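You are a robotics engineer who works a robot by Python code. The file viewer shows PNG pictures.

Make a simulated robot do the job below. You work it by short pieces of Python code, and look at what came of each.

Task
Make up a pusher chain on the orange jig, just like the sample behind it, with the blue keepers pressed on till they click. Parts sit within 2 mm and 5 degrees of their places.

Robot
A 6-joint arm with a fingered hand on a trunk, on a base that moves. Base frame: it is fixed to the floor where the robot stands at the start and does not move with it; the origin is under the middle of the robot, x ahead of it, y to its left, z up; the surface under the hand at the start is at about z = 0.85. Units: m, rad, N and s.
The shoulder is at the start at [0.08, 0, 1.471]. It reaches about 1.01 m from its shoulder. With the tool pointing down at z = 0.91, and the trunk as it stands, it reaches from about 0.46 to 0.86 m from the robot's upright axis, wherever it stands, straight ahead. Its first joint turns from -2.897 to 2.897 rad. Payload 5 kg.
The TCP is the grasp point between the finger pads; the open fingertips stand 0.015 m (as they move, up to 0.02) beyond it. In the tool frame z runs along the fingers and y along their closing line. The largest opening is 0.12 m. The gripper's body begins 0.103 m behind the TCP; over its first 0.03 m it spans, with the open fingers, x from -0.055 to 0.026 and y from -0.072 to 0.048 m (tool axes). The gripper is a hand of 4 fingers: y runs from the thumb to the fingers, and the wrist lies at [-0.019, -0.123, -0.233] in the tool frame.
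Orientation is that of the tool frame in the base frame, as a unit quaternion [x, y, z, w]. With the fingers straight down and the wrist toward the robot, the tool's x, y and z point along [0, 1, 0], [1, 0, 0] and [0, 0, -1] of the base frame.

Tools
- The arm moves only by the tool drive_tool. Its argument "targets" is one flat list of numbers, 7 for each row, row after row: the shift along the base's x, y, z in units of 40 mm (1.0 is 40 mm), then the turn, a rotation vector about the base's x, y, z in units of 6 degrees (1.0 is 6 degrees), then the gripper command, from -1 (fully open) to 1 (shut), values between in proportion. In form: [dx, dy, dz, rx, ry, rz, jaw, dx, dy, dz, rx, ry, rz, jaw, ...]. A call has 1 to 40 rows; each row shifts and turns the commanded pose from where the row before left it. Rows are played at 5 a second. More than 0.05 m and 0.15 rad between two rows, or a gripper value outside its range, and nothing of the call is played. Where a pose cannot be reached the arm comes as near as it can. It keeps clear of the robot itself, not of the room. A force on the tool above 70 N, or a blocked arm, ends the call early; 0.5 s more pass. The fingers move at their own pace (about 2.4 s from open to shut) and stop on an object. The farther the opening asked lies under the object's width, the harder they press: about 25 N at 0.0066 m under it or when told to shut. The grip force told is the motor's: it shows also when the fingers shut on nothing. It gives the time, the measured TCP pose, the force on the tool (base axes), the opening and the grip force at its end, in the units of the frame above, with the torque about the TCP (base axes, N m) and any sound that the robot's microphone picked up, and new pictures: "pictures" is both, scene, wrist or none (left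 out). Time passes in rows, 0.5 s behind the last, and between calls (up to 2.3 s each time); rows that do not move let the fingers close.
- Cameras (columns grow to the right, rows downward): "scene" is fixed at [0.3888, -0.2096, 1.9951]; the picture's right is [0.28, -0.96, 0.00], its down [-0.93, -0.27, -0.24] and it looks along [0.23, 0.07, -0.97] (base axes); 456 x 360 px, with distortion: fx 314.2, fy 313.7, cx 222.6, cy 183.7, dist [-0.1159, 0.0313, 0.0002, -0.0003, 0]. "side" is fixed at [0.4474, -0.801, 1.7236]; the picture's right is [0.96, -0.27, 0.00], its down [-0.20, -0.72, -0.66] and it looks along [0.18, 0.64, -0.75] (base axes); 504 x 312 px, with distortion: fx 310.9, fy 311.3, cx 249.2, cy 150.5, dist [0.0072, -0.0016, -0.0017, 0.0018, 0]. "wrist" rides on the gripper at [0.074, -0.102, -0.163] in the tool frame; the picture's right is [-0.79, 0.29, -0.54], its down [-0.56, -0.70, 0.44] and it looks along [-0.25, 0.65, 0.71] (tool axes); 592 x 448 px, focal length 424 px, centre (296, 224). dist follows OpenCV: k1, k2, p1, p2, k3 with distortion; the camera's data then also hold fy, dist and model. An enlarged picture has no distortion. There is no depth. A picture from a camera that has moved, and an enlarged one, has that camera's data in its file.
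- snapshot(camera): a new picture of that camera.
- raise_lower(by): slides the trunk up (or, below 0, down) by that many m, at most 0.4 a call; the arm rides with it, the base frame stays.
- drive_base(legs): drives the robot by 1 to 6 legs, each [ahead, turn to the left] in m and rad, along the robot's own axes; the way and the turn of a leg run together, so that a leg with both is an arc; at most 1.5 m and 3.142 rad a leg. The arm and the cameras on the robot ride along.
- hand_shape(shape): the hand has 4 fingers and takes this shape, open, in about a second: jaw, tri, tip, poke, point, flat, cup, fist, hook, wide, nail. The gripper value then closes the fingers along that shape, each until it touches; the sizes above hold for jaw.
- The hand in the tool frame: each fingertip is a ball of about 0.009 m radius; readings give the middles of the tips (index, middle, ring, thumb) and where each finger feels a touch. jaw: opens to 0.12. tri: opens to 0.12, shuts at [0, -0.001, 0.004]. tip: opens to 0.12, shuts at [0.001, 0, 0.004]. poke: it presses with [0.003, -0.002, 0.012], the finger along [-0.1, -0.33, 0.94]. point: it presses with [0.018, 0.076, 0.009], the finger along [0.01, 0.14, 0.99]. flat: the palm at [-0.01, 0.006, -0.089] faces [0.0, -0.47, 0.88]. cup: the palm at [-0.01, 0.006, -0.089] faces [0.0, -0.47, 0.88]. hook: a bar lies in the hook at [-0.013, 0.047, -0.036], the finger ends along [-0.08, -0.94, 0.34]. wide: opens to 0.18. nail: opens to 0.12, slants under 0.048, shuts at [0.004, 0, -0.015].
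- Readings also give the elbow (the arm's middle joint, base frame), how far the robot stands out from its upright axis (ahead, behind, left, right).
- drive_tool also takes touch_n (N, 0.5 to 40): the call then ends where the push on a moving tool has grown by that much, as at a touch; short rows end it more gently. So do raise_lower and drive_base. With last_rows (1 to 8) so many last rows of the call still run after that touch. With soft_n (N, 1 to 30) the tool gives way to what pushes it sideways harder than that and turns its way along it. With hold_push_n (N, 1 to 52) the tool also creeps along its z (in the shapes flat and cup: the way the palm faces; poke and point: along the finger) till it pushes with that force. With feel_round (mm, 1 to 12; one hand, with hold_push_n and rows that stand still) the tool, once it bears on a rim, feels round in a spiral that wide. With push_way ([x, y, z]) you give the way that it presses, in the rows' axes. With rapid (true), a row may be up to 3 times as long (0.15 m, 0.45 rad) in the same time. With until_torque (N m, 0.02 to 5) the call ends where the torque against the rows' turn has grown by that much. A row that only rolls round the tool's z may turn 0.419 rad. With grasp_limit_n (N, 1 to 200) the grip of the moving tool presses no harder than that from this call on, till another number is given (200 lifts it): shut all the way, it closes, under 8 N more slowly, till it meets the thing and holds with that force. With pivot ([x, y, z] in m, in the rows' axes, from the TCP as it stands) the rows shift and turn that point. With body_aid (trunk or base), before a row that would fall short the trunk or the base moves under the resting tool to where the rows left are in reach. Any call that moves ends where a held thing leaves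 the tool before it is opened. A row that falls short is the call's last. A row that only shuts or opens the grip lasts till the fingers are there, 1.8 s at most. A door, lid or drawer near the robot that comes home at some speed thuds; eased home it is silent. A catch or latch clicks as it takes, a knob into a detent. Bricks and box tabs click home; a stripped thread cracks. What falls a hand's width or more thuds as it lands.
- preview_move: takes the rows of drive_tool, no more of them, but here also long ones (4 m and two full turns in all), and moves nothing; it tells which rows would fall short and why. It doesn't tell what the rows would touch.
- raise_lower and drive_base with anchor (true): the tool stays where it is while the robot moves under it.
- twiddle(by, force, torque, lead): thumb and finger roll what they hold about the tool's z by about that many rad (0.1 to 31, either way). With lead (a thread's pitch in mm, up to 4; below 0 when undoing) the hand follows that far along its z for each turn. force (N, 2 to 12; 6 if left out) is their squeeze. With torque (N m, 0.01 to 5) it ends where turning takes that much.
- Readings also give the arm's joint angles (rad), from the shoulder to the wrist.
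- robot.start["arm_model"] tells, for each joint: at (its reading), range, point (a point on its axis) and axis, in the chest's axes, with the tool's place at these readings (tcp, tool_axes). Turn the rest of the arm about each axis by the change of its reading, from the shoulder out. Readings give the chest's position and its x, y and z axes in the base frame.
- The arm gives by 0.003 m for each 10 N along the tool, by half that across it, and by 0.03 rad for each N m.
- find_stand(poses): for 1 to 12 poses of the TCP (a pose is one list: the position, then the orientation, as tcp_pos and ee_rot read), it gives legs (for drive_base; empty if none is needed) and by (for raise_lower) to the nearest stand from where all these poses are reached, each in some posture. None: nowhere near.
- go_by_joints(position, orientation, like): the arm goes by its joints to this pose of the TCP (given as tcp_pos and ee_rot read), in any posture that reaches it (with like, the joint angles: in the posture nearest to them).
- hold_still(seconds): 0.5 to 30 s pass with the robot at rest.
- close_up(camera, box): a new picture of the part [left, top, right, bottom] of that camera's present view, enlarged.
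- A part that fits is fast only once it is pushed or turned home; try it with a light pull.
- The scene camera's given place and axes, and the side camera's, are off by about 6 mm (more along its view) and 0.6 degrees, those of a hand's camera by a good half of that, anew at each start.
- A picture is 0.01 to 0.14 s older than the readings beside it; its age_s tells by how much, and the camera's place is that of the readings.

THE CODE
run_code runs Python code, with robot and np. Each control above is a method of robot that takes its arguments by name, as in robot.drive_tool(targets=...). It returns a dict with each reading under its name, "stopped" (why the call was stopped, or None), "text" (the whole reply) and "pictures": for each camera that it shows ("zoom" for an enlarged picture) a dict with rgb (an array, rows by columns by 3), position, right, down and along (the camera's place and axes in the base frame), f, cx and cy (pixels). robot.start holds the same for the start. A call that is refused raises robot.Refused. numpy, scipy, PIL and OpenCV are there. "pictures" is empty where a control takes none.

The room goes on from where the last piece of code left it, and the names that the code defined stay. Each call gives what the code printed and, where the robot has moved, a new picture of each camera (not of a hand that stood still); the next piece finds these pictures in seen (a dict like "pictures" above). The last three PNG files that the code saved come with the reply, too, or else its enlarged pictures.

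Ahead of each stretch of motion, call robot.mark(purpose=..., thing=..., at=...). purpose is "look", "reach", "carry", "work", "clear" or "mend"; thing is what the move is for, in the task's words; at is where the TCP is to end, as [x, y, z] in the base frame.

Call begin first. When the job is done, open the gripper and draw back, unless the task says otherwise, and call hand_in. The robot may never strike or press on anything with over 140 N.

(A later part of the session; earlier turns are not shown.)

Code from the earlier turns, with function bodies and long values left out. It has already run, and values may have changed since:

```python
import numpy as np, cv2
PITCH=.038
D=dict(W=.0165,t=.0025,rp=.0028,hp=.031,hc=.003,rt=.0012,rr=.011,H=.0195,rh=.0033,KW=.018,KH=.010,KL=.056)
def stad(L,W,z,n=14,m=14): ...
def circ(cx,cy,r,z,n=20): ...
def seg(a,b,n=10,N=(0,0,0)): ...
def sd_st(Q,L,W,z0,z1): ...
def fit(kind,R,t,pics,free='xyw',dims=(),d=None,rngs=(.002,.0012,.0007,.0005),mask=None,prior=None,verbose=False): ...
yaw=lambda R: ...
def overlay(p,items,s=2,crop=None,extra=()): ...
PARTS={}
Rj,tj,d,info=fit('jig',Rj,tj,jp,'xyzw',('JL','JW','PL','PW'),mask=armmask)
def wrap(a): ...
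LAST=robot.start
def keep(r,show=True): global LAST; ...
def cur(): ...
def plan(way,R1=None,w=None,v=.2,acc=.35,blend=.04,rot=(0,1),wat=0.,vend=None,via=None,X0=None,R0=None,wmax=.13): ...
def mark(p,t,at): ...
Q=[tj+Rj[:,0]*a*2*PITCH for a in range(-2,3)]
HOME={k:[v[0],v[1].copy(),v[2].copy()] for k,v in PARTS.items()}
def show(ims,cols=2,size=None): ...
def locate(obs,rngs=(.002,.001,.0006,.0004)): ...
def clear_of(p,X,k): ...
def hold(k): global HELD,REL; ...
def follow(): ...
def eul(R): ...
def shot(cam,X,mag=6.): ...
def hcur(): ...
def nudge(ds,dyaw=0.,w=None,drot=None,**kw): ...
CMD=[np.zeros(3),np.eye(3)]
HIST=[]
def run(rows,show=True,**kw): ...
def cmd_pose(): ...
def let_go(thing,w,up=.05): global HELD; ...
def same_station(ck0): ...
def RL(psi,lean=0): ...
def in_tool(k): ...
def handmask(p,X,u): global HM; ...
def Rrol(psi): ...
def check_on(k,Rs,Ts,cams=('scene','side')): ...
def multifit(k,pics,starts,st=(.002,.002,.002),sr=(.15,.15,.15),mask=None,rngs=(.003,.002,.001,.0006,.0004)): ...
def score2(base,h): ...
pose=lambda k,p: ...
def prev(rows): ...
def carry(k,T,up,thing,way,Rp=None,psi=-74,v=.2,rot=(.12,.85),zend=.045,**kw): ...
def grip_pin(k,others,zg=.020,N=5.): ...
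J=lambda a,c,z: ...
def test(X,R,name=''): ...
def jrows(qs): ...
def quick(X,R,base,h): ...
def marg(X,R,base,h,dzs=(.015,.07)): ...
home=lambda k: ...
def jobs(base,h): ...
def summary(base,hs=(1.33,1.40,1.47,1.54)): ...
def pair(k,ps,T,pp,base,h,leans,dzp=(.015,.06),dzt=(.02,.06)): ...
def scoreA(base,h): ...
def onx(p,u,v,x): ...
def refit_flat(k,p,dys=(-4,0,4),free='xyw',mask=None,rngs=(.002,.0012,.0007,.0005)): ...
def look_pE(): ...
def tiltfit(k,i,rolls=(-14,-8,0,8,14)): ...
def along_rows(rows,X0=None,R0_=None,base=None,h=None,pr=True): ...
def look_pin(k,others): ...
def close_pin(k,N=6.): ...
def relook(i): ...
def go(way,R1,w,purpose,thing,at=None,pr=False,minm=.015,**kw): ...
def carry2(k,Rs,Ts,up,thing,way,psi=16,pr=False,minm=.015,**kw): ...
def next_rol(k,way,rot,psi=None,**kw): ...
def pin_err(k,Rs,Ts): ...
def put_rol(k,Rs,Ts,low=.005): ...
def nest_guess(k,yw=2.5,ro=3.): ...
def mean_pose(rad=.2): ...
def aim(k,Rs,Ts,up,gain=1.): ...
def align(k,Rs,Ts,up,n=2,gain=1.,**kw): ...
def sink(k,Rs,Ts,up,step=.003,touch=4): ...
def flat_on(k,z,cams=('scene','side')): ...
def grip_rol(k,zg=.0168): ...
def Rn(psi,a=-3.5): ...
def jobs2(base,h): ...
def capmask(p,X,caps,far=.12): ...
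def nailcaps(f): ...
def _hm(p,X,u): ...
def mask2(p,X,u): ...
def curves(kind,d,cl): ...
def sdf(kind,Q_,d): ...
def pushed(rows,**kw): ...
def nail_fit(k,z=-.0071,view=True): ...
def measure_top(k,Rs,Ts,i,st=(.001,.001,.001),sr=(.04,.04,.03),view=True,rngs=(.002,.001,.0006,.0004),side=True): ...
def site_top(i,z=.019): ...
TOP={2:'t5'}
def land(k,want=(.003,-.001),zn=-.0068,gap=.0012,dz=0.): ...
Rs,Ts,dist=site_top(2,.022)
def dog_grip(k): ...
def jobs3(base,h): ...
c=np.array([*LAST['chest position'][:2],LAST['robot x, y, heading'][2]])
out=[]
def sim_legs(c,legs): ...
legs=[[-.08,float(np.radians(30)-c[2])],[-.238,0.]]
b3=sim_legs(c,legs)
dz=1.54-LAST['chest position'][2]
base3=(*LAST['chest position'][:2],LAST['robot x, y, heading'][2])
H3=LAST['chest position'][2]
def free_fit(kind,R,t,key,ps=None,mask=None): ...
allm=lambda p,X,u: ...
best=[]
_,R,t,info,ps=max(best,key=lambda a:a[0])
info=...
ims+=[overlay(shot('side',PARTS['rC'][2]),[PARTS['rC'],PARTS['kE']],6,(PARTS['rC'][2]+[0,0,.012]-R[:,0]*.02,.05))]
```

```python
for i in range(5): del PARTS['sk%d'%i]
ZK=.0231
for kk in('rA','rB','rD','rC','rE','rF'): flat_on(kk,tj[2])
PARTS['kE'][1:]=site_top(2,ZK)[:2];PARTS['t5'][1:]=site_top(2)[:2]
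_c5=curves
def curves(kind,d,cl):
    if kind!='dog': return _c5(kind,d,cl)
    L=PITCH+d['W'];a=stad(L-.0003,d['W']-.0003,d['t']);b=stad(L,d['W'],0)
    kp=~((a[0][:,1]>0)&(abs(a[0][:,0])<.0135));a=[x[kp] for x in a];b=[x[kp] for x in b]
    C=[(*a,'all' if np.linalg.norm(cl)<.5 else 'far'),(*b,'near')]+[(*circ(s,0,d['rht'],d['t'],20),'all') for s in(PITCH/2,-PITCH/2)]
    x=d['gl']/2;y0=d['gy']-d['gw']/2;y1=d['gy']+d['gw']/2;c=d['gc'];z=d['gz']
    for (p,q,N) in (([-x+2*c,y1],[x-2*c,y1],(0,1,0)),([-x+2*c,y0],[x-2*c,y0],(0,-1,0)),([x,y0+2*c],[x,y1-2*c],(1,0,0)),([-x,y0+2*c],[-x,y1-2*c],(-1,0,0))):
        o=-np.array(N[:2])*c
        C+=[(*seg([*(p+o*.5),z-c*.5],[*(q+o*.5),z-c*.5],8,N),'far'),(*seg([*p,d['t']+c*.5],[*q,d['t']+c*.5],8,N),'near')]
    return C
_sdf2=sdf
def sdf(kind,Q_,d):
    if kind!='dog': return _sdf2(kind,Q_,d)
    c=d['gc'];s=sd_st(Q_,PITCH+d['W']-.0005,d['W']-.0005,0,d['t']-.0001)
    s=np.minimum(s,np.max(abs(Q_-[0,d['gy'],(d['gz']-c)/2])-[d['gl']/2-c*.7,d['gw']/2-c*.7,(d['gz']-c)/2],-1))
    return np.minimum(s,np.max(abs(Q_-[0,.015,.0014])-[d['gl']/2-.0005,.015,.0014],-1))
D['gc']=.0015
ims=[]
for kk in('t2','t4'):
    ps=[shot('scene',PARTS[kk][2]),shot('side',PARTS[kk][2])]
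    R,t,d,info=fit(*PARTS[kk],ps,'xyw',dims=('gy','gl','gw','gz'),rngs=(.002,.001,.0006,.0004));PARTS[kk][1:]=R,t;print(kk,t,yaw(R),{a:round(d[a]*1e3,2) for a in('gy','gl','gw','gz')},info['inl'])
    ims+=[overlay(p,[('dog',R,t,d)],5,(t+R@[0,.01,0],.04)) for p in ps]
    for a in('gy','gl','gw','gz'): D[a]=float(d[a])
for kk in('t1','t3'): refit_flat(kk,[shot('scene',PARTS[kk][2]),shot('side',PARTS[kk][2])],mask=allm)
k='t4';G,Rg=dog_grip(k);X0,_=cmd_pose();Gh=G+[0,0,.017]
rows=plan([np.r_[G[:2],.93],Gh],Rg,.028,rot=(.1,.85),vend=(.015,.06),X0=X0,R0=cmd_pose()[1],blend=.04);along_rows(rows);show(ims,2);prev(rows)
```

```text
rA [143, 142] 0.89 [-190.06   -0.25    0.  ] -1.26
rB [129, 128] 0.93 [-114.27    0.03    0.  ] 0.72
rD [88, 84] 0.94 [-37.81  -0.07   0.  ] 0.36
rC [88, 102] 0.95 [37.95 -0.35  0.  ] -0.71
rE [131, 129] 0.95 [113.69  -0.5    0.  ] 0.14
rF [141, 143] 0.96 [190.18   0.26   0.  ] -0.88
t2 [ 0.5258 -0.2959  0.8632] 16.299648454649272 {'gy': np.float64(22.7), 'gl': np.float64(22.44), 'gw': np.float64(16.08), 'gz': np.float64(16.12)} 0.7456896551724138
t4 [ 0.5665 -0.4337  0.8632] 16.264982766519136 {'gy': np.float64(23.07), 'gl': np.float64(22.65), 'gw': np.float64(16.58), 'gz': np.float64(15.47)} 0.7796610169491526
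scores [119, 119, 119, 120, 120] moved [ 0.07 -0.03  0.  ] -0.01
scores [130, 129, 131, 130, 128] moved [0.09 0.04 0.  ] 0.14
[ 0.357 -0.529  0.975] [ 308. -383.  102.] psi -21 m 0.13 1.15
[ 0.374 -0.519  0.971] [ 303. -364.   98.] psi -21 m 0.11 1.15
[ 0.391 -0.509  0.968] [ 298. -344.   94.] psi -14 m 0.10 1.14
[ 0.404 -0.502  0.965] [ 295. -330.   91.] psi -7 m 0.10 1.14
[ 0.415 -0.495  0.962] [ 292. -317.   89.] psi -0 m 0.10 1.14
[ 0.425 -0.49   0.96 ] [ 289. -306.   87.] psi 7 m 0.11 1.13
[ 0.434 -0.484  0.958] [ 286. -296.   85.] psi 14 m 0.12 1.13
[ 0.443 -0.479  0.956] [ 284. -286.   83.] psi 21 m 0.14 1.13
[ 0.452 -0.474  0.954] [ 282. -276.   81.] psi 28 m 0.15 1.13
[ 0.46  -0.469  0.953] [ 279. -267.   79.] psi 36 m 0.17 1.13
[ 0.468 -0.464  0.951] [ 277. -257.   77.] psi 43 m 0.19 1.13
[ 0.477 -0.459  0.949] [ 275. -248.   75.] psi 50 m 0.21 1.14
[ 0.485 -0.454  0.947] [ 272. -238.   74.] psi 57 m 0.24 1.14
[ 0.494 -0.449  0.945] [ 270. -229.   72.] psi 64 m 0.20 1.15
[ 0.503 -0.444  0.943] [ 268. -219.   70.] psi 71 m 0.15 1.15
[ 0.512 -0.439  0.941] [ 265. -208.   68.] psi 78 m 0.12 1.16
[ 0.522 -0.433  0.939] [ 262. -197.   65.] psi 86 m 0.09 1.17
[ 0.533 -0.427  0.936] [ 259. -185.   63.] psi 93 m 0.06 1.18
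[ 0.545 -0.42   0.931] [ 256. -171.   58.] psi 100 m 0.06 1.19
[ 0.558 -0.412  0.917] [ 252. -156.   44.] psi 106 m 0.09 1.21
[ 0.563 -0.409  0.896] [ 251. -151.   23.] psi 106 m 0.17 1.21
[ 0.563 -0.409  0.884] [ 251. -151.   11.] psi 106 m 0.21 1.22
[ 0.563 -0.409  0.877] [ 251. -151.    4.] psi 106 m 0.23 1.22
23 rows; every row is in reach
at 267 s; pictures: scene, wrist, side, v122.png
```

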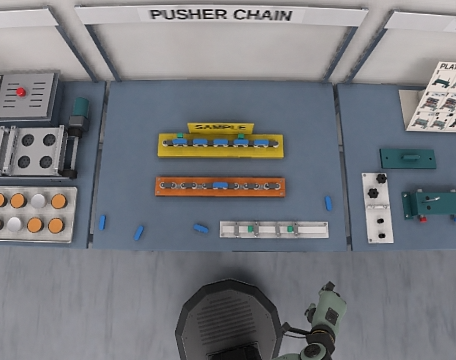

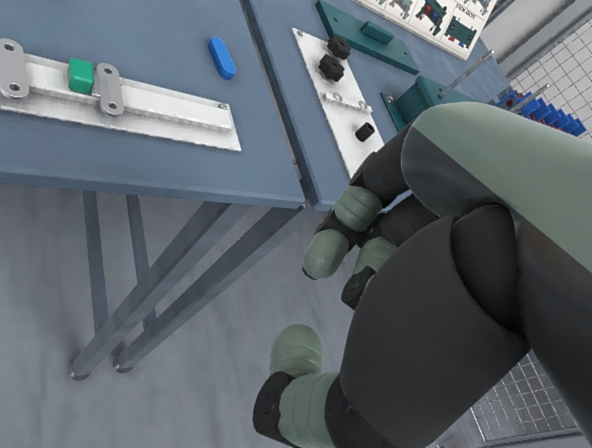

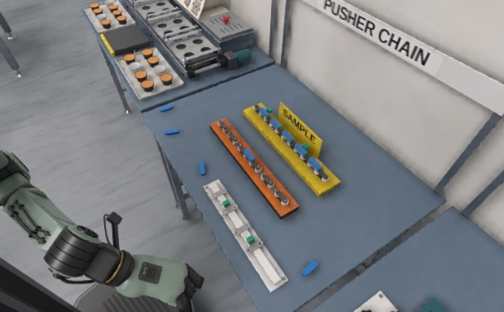

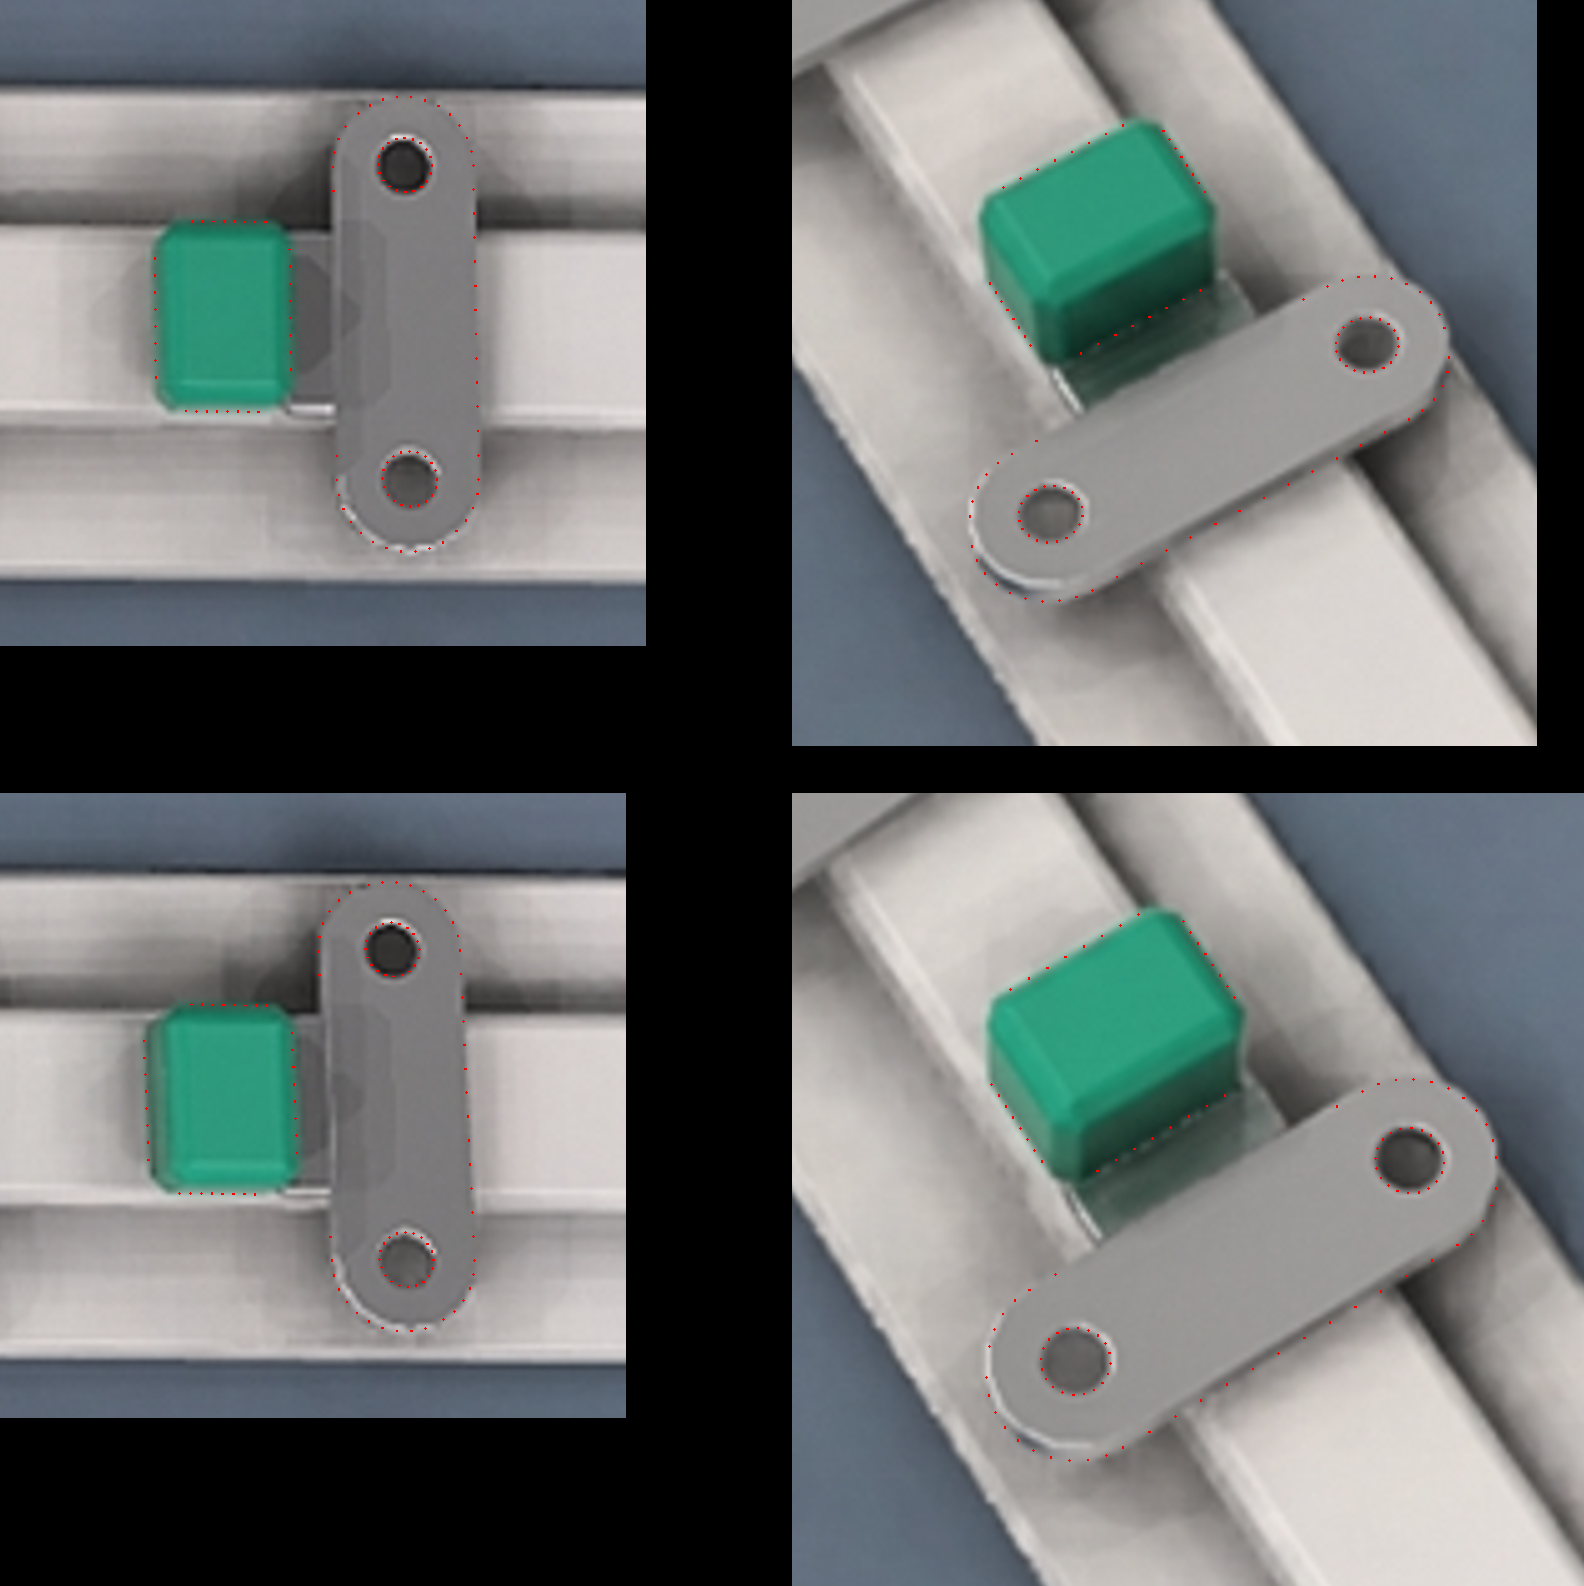

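```python
D.update(gy=.0226,gl=.0222,gw=.016,gz=.016)
k='t4';G,Rg=dog_grip(k)
go([np.r_[G[:2],.925],G+[0,0,.015]],Rg,.028,'reach','pusher plate',at=G,rot=(.1,.85),blend=.04)
_,R,t=PARTS[k];pw=shot('wrist',t+R@[0,.012,.005],2.8);p3=shot('wrist',PARTS['t3'][2],3.4)
print(locate([(pw,k),(p3,'t3'),(shot('wrist',PARTS['t2'][2],3.4),'t2')],(.004,.002,.001,.0006,.0004)));print(in_tool(k),LAST['fingertips'])
show([overlay(pw,[PARTS[k]],1.5),overlay(p3,[PARTS['t3']],1.5)])
```

```text
margin 0.06
23 rows; every row is in reach
t=271.9 [ 0.5633 -0.4092  0.8737] psi 106.44 tilt [1.89 0.51] F [-0.1, 0.1, 0.0] M [-0.01, 0.02, -0.05] w 0.0281 gf 0.0 stop: None ["joints allow a turn about the tool's z of: [4.887, -0.524]"]
(array([ 0.2 ,  2.07,  0.43,  0.4 , -0.4 , -0.51]), 246, 0.74)
(array([ 0.0048, -0.0263,  0.0094]), np.float64(-0.1953721491867384)) [[0.0041, 0.023, -0.0137], [-0.0116, -0.0039, -0.0555], [-0.0335, -0.0086, -0.0661], [0.0034, -0.0237, -0.0169]]
at 272 s; pictures: scene, wrist, side, v123.png
```

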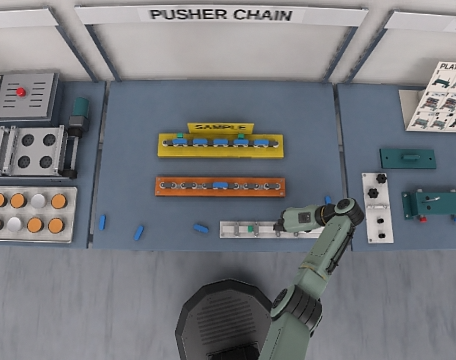

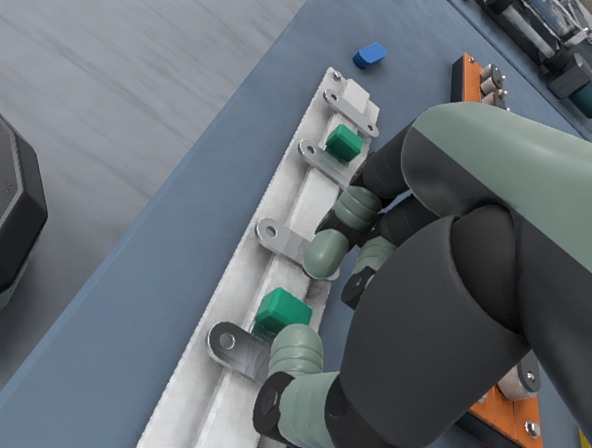

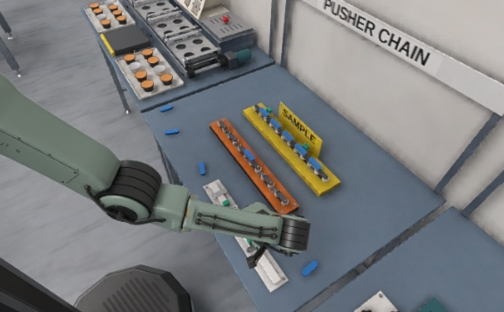

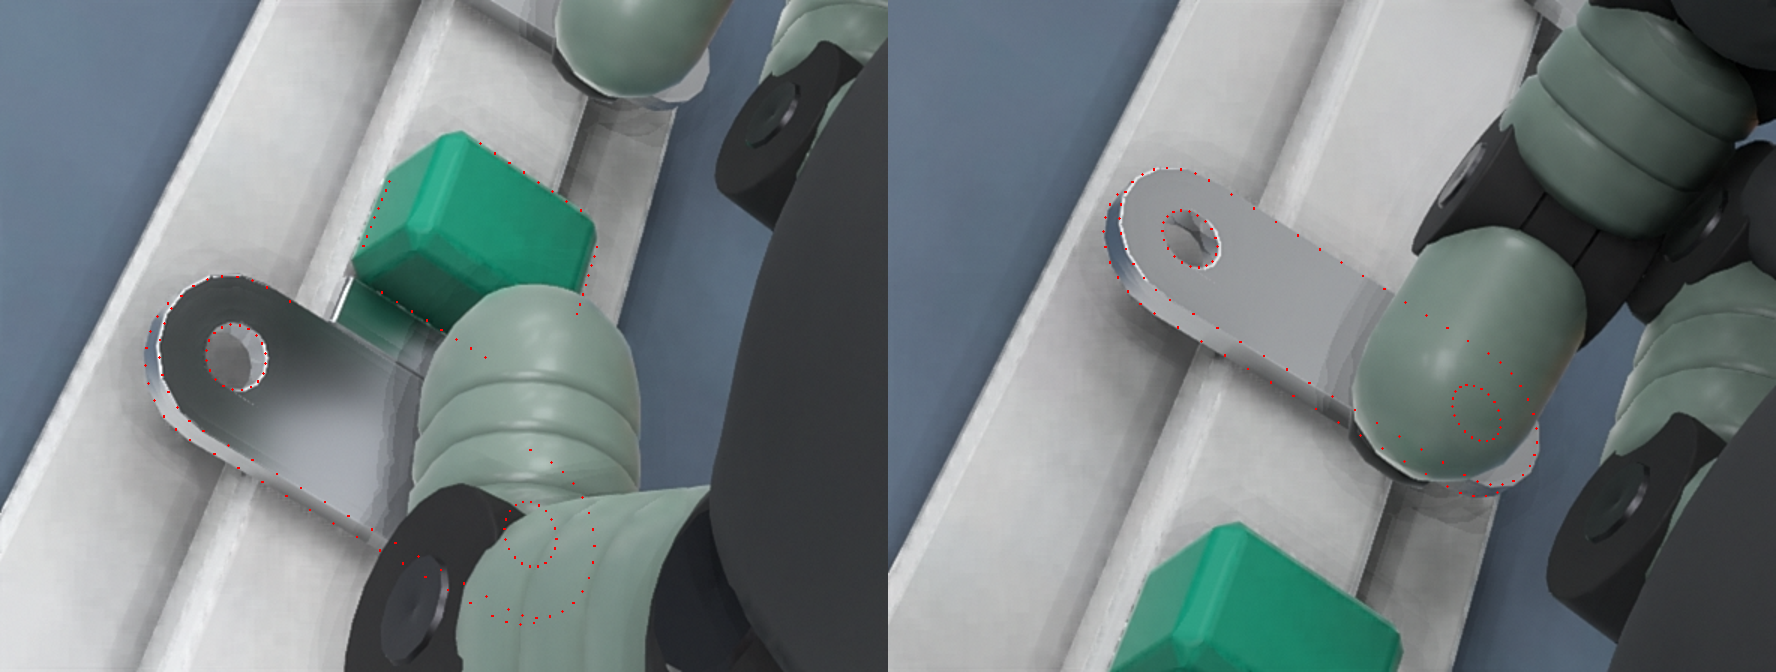

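```python
def grip_dog(k,others):
    _,R,t=PARTS[k];X,Rh=hcur();c=t+R@[0,D['gy'],.0037];dy=in_tool(k)[1]
    e=c-Rh@[.0037,-.0012,-.0068]-mean_pose()[0]
    nudge([e*[1,1,.3],e*[0,0,.35],e*[0,0,.25],e*[0,0,.1]],dy if abs(dy)>.5 else 0)
    pw=shot('wrist',t+R@[0,.012,.005],2.8)
    print(locate([(pw,k)]+[(shot('wrist',PARTS[j][2],3.4),j) for j in others],(.003,.002,.001,.0006,.0004)));X,Rh=hcur();print('block in tool',Rh.T@(c-X)*1e3)
    ck=LAST['clock'];run([[0,0,0,0,0,0,1]]*2,grasp_limit_n=10);same_station(ck);print(LAST['fingertips']);hold(k)
    X,Rh=hcur();f=np.array(LAST['fingertips']);l=Rh.T@(c-X);PARTS[k][2]=t+Rh[:,1]*((f[0,1]+f[3,1])/2+.0003-l[1])
    p=shot('wrist',t+R@[0,.012,.005],2.8)
    multifit(k,[p],[(0,0,0),(0,0,3),(0,0,-3),(0,3,0),(0,-3,0)],st=(.001,.001,.0007),sr=(.03,.03,.05),mask=handmask,rngs=(.0015,.001,.0006,.0004));print(eul(PARTS[k][1]),in_tool(k))
    return overlay(p,[PARTS[k]],1.5)
k='t4';show([grip_dog(k,['t3','t2'])],1)
```

```text
t=273.2 [ 0.5633 -0.411   0.8605] psi 106.44 tilt [1.89 0.51] F [-0.6, 0.4, 0.0] M [0.0, -0.02, -0.02] w 0.0281 gf 0.1 stop: None ["joints allow a turn about the tool's z of: [4.712, -0.349]"]
(array([ 0.57,  1.99,  0.74,  0.1 , -0.37, -0.73]), 234, 0.73)
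block in tool [ 4.1947 -1.6478 -6.3382]
t=274.7 [ 0.5633 -0.411   0.8601] psi 106.44 tilt [1.89 0.51] F [-0.6, -0.8, 0.4] M [0.01, 0.02, -0.01] w 0.0121 gf 9.6 stop: None ['mean force: [-0.11, -0.12, 0.07]', 'touch: [[0.0026, 0.0059, -0.0129], -, -, [0.0021, -0.0102, -0.0161]]', "joints allow a turn about the tool's z of: [4.712, -0.349]"]
[[0.0052, 0.013, -0.0158], [-0.0118, -0.0045, -0.0609], [-0.0319, -0.0076, -0.0704], [0.0035, -0.0182, -0.0189]]
[55, 54, 40, 57, 58] 0.78 [74]
[-1.75  1.7 ] (array([ 0.0043, -0.0259, -0.0046]), np.float64(3.2089385020501027))
at 275 s; pictures: scene, wrist, side, v124.png
```

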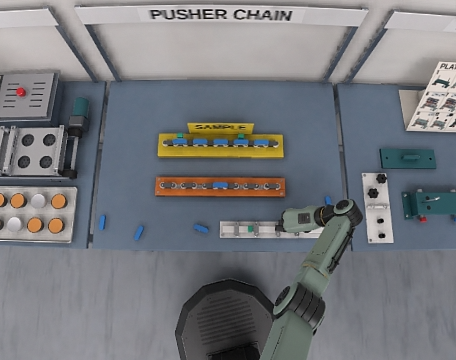

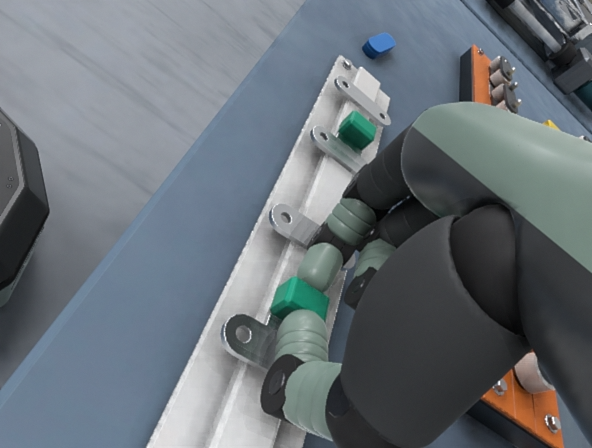

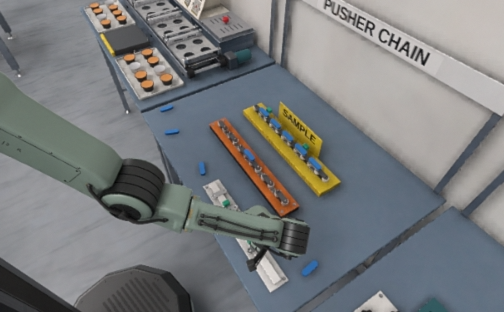

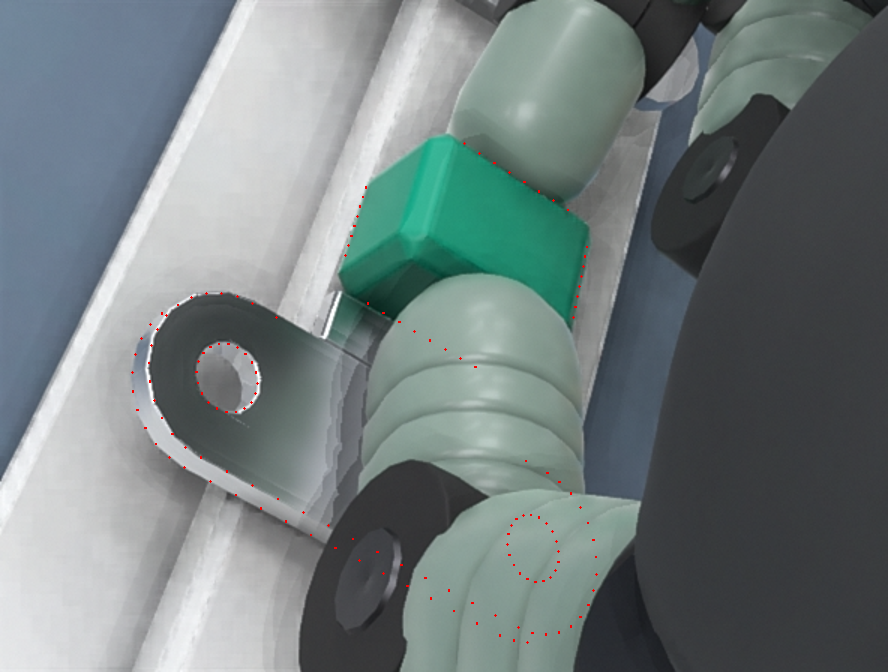

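```python
k='t4';Rs,Ts,dist=site_top(3);print(dist,Rs[:,1]@Rj[:,1])
def settle_fit(k,Rs,Ts,i,starts=((0,0,0),(0,-5,0),(0,5,0),(4,0,0),(-4,0,0),(0,-10,0),(0,10,0))):
    b,s_,ps=measure_top(k,Rs,Ts,i,view=False)
    follow();multifit(k,[b,s_],starts,st=(.0012,.0012,.0012),sr=(.1,.1,.06),rngs=(.002,.001,.0006,.0004))
    b,s_,ps=measure_top(k,Rs,Ts,i);print(np.round(pin_err(k,Rs,Ts),2));return b,s_,ps
r=carry2(k,Rs,Ts,.017,'pusher plate',lambda a,b:[a+[0,0,.065],b+[0,0,.02]],rot=(.15,.85),blend=.035,acc=.2)
if not r['stopped']: b,s_,ps=settle_fit(k,Rs,Ts,3)
```

```text
0.03774116633440533 0.999999623802495
margin 0.13
20 rows; every row is in reach
t=279.1 [ 0.6848 -0.1969  0.9078] psi 13.54 tilt [-0.78 -3.76] F [-0.1, 0.5, -0.7] M [-0.01, -0.01, 0.02] w 0.0109 gf 10.0 stop: None ['touch: [[0.0025, 0.0061, -0.0137], -, -, [0.0019, -0.01, -0.0146]]', "joints allow a turn about the tool's z of: [1.92, -1.571]"]
hand (array([ 0.81,  1.41,  0.15, -0.04,  0.04,  0.31]), 147, 0.7) part {'dt': array([-0.57, -0.34,  1.16]), 'dr': array([ 1.11, -0.74,  1.56]), 'n': [73, 48], 'inl': 0.78}
t4 off mm (along, across, up) [-0.79  1.49 16.35] yaw -1.41 roll/pitch [-1.32 -0.47] [  4.5 -26.   -3.8]
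[91, 91, 93, 92, 93, 90, 68] 0.76 [73, 49]
hand (array([ 0.8 ,  1.42,  0.16, -0.06,  0.09,  0.3 ]), 146, 0.7) part {'dt': array([ 0.01, -0.04,  0.05]), 'dr': array([ 0.18,  0.04, -0.03]), 'n': [73, 50], 'inl': 0.77}
t4 off mm (along, across, up) [-0.8   1.42 16.38] yaw -1.34 roll/pitch [-2.05 -0.41] [  4.5 -26.1  -3.9]
[[-0.8   1.87 16.24]
 [-0.81  0.98 16.51]]
at 279 s; pictures: scene, wrist, side, v125.png
```

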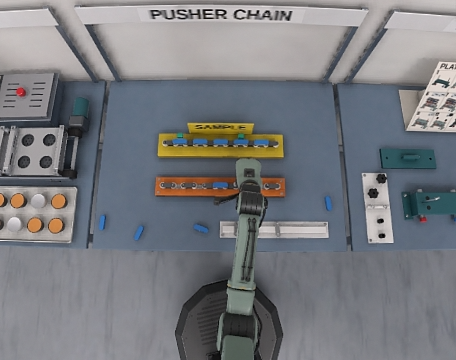

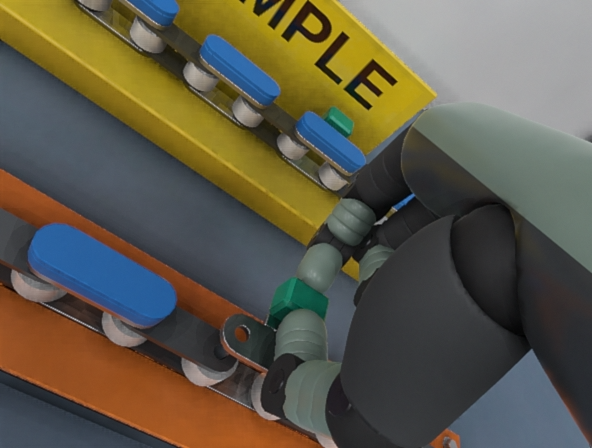

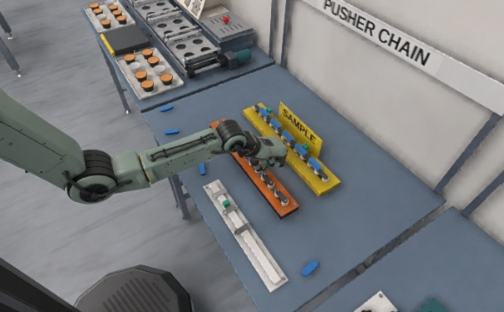

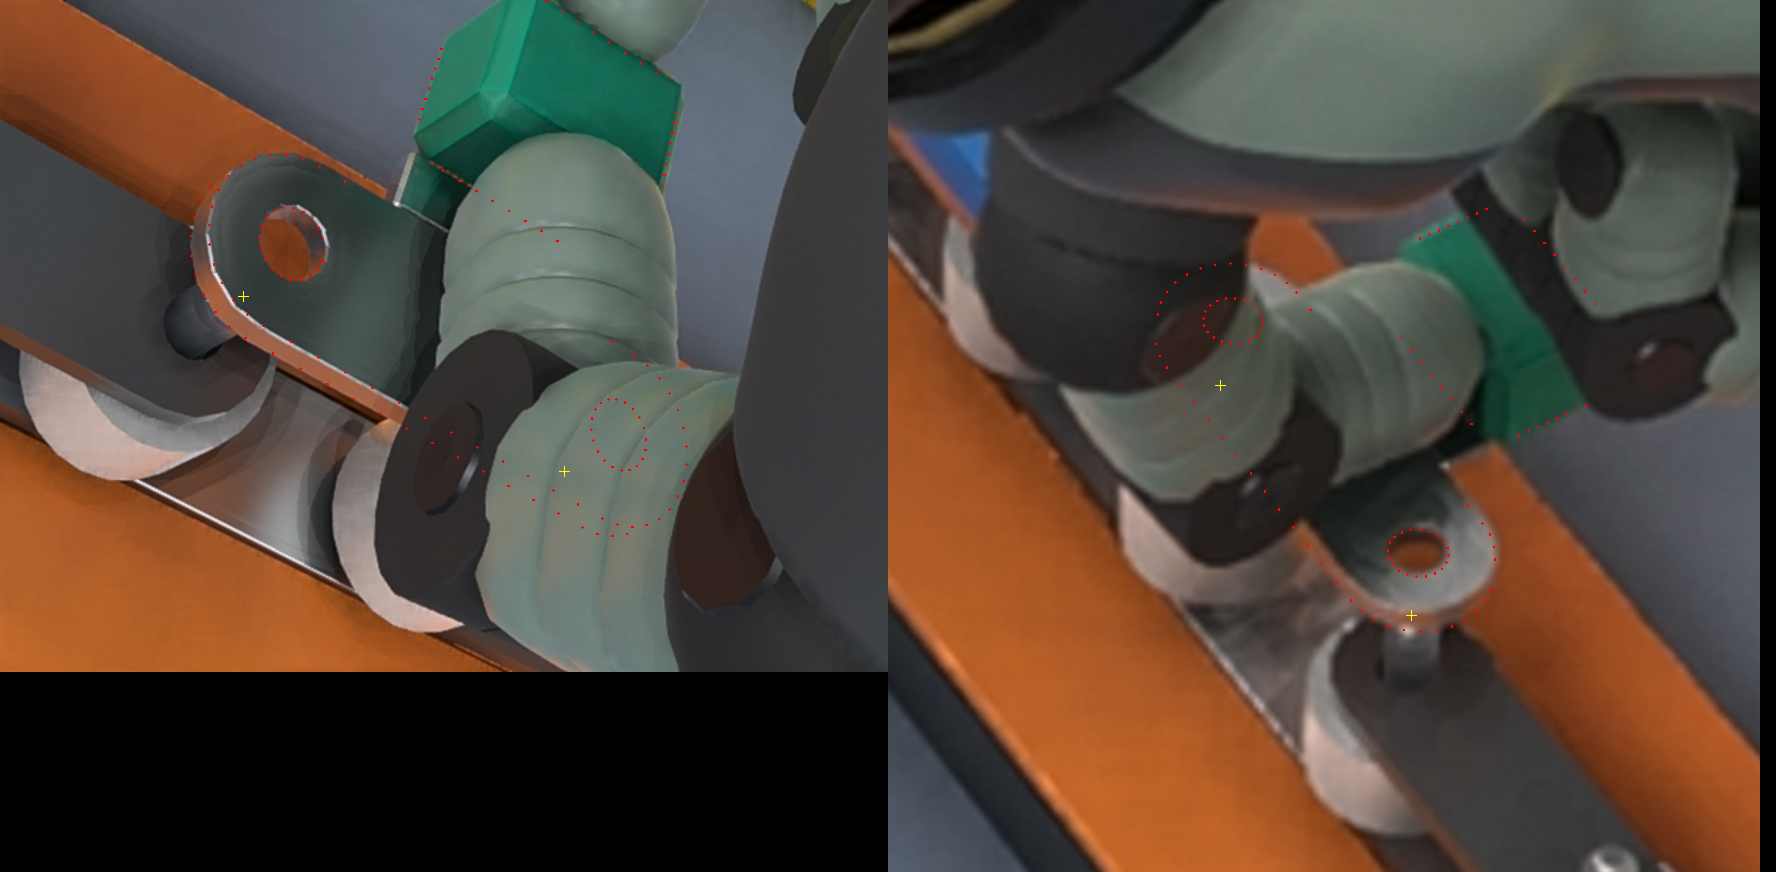

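```python
k='t4';r=sink(k,Rs,Ts+Rs@[0,.0002,0],.0015,step=.0025,touch=3);b,s_,ps=measure_top(k,Rs,Ts,3);print(pin_err(k,Rs,Ts))
```

```text
lateral [  0.18  -1.03 -13.98]
t=280.9 [ 0.6835 -0.1991  0.8939] psi 14.62 tilt [ 0.42 -5.83] F [1.1, 0.8, 0.1] M [0.03, 0.01, -0.02] w 0.0108 gf 10.3 stop: None ['touch: [[0.0033, 0.0057, -0.0128], -, -, [0.0026, -0.0094, -0.0154]]', "joints allow a turn about the tool's z of: [1.92, -1.571]"]
hand (array([ 0.29,  1.98, -0.01, -0.33,  0.29,  0.32]), 128, 0.64) part {'dt': array([-0.5 ,  0.12,  0.11]), 'dr': array([ 0.52, -1.98,  0.25]), 'n': [60, 35], 'inl': 0.8}
t4 off mm (along, across, up) [ 0.45 -0.73  2.46] yaw -0.60 roll/pitch [-0.39 -1.83] [  4.2 -25.9  -3.8]
[[ 0.4657 -0.5277  1.8572]
 [ 0.4442 -0.9249  3.0707]]
at 281 s; pictures: scene, wrist, side, v126.png
```

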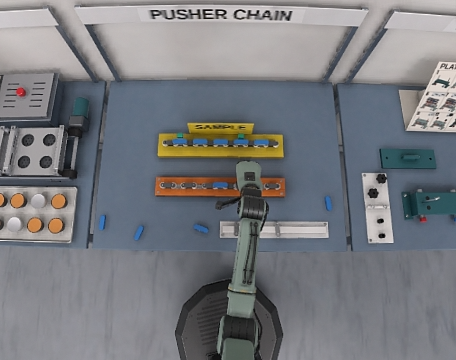

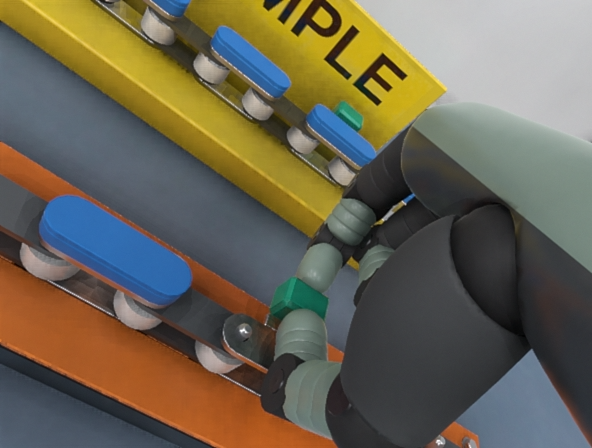

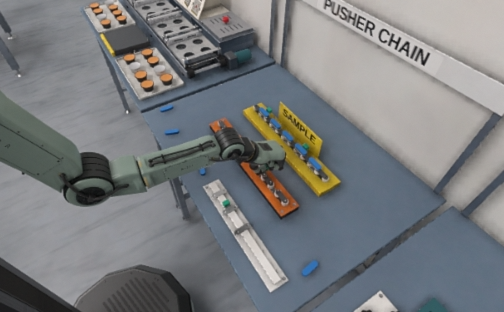

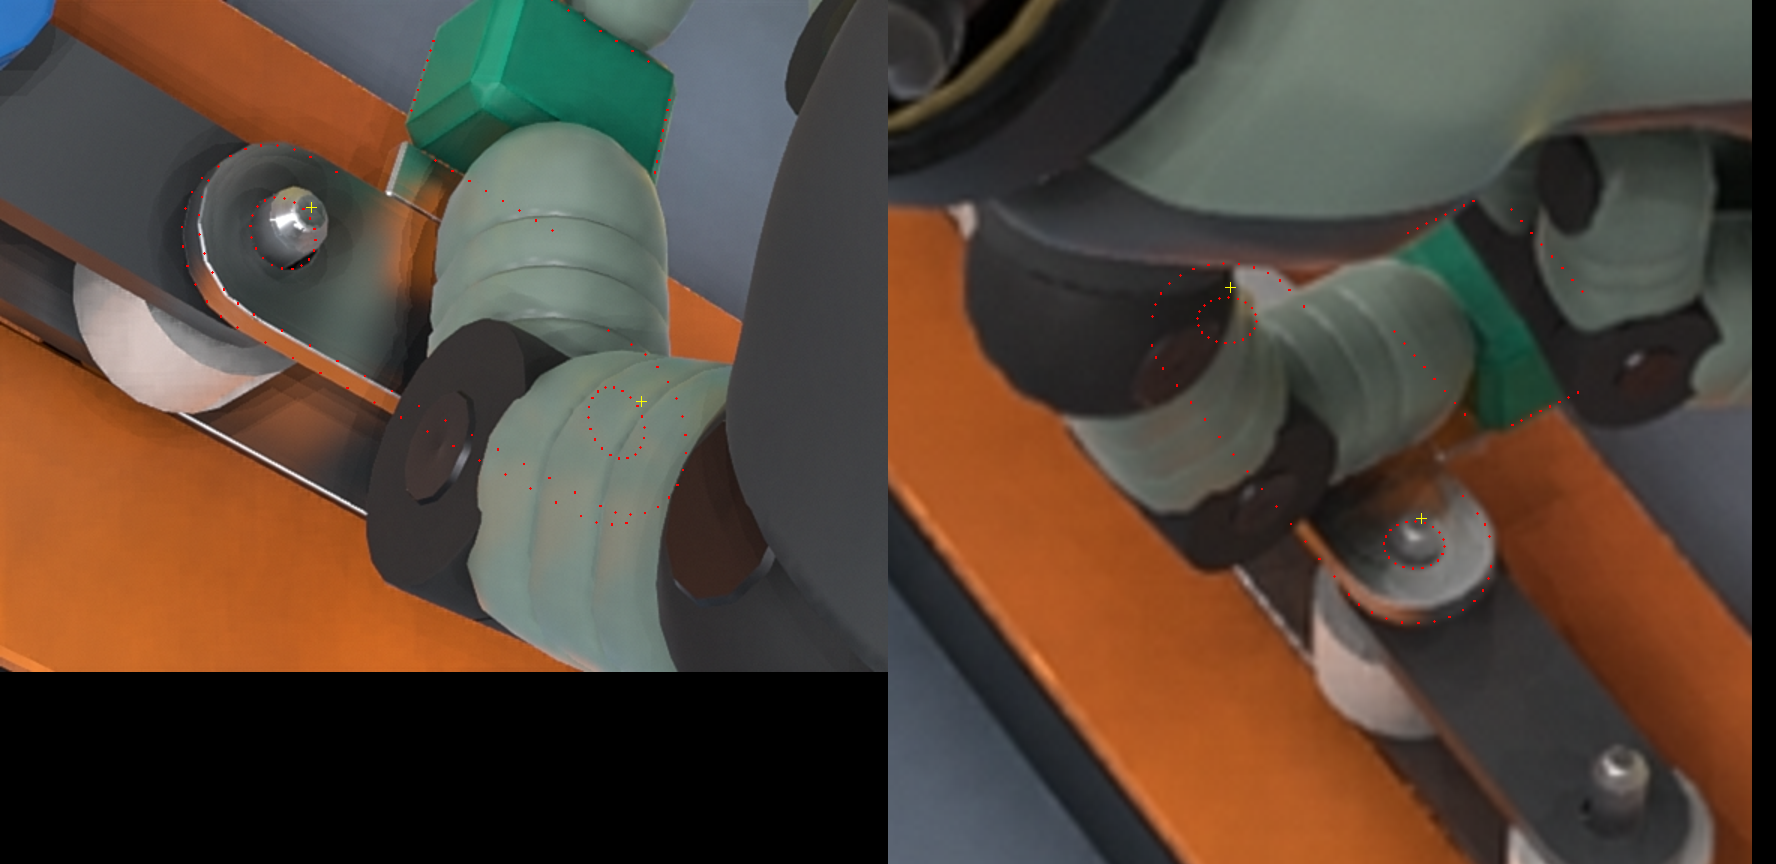

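```python
nudge([[0,0,-.0015],[0,0,-.001]]);print(LAST['contact_force'])
let_go('pusher plate',.028);PARTS['t4'][1:]=Rs.copy(),Ts.copy();TOP[3]='t4';done=('t4',Rs,Ts)
k='t2';G,Rg=dog_grip(k);X0,_=cmd_pose()
go([X0+[0,0,.045],np.r_[G[:2],.925],G+[0,0,.015]],Rg,.028,'reach','pusher plate',at=G,rot=(.15,.85),blend=.03)
_,R,t=PARTS[k];pw=shot('wrist',t+R@[0,.012,.005],2.8);p3=shot('wrist',PARTS['t1'][2],3.4)
print(locate([(pw,k),(p3,'t1'),(shot('wrist',PARTS['kC'][2],3.4),'kC')],(.004,.002,.001,.0006,.0004)));print(in_tool(k),LAST['fingertips'])
show([overlay(pw,[PARTS[k]],1.2)]+check_on(*done),3)
```

```text
t=281.6 [ 0.6829 -0.1995  0.8919] psi 14.61 tilt [ 0.51 -5.9 ] F [0.3, 0.3, 1.2] M [-0.01, -0.02, 0.01] w 0.0108 gf 10.2 stop: None ['touch: [[0.0034, 0.0058, -0.0123], -, -, [0.0017, -0.01, -0.0149]]', "joints allow a turn about the tool's z of: [1.92, -1.571]"]
[0.3, 0.3, 1.2]
t=283.4 [ 0.6826 -0.1998  0.8918] psi 14.61 tilt [ 0.51 -5.9 ] F [0.3, 0.0, 0.3] M [-0.01, 0.02, 0.0] w 0.0295 gf 0.0 stop: None ['mean force: [0.15, 0.36, 0.12]', "joints allow a turn about the tool's z of: [1.92, -1.571]"]
margin 0.14
18 rows; every row is in reach
t=287.5 [ 0.5221 -0.2734  0.8756] psi 106.10 tilt [1.9 0.5] F [0.1, 0.0, 0.6] M [-0.01, 0.02, 0.01] w 0.0289 gf 0.1 stop: None ["joints allow a turn about the tool's z of: [4.014, -1.047]"]
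(array([ 0.15,  2.  ,  0.27, -1.64, -0.16,  1.03]), 240, 0.78)
(array([ 0.0035, -0.0245,  0.0119]), np.float64(0.11116723772876469)) [[0.004, 0.024, -0.0152], [-0.012, -0.0045, -0.0552], [-0.0331, -0.0086, -0.0646], [0.0033, -0.0243, -0.016]]
t4 0.94 off mm (along, across, up) [ 0.58 -0.22  0.34] yaw 0.12 roll/pitch [-1.12  1.6 ]
at 288 s; pictures: scene, wrist, side, v127.png
```

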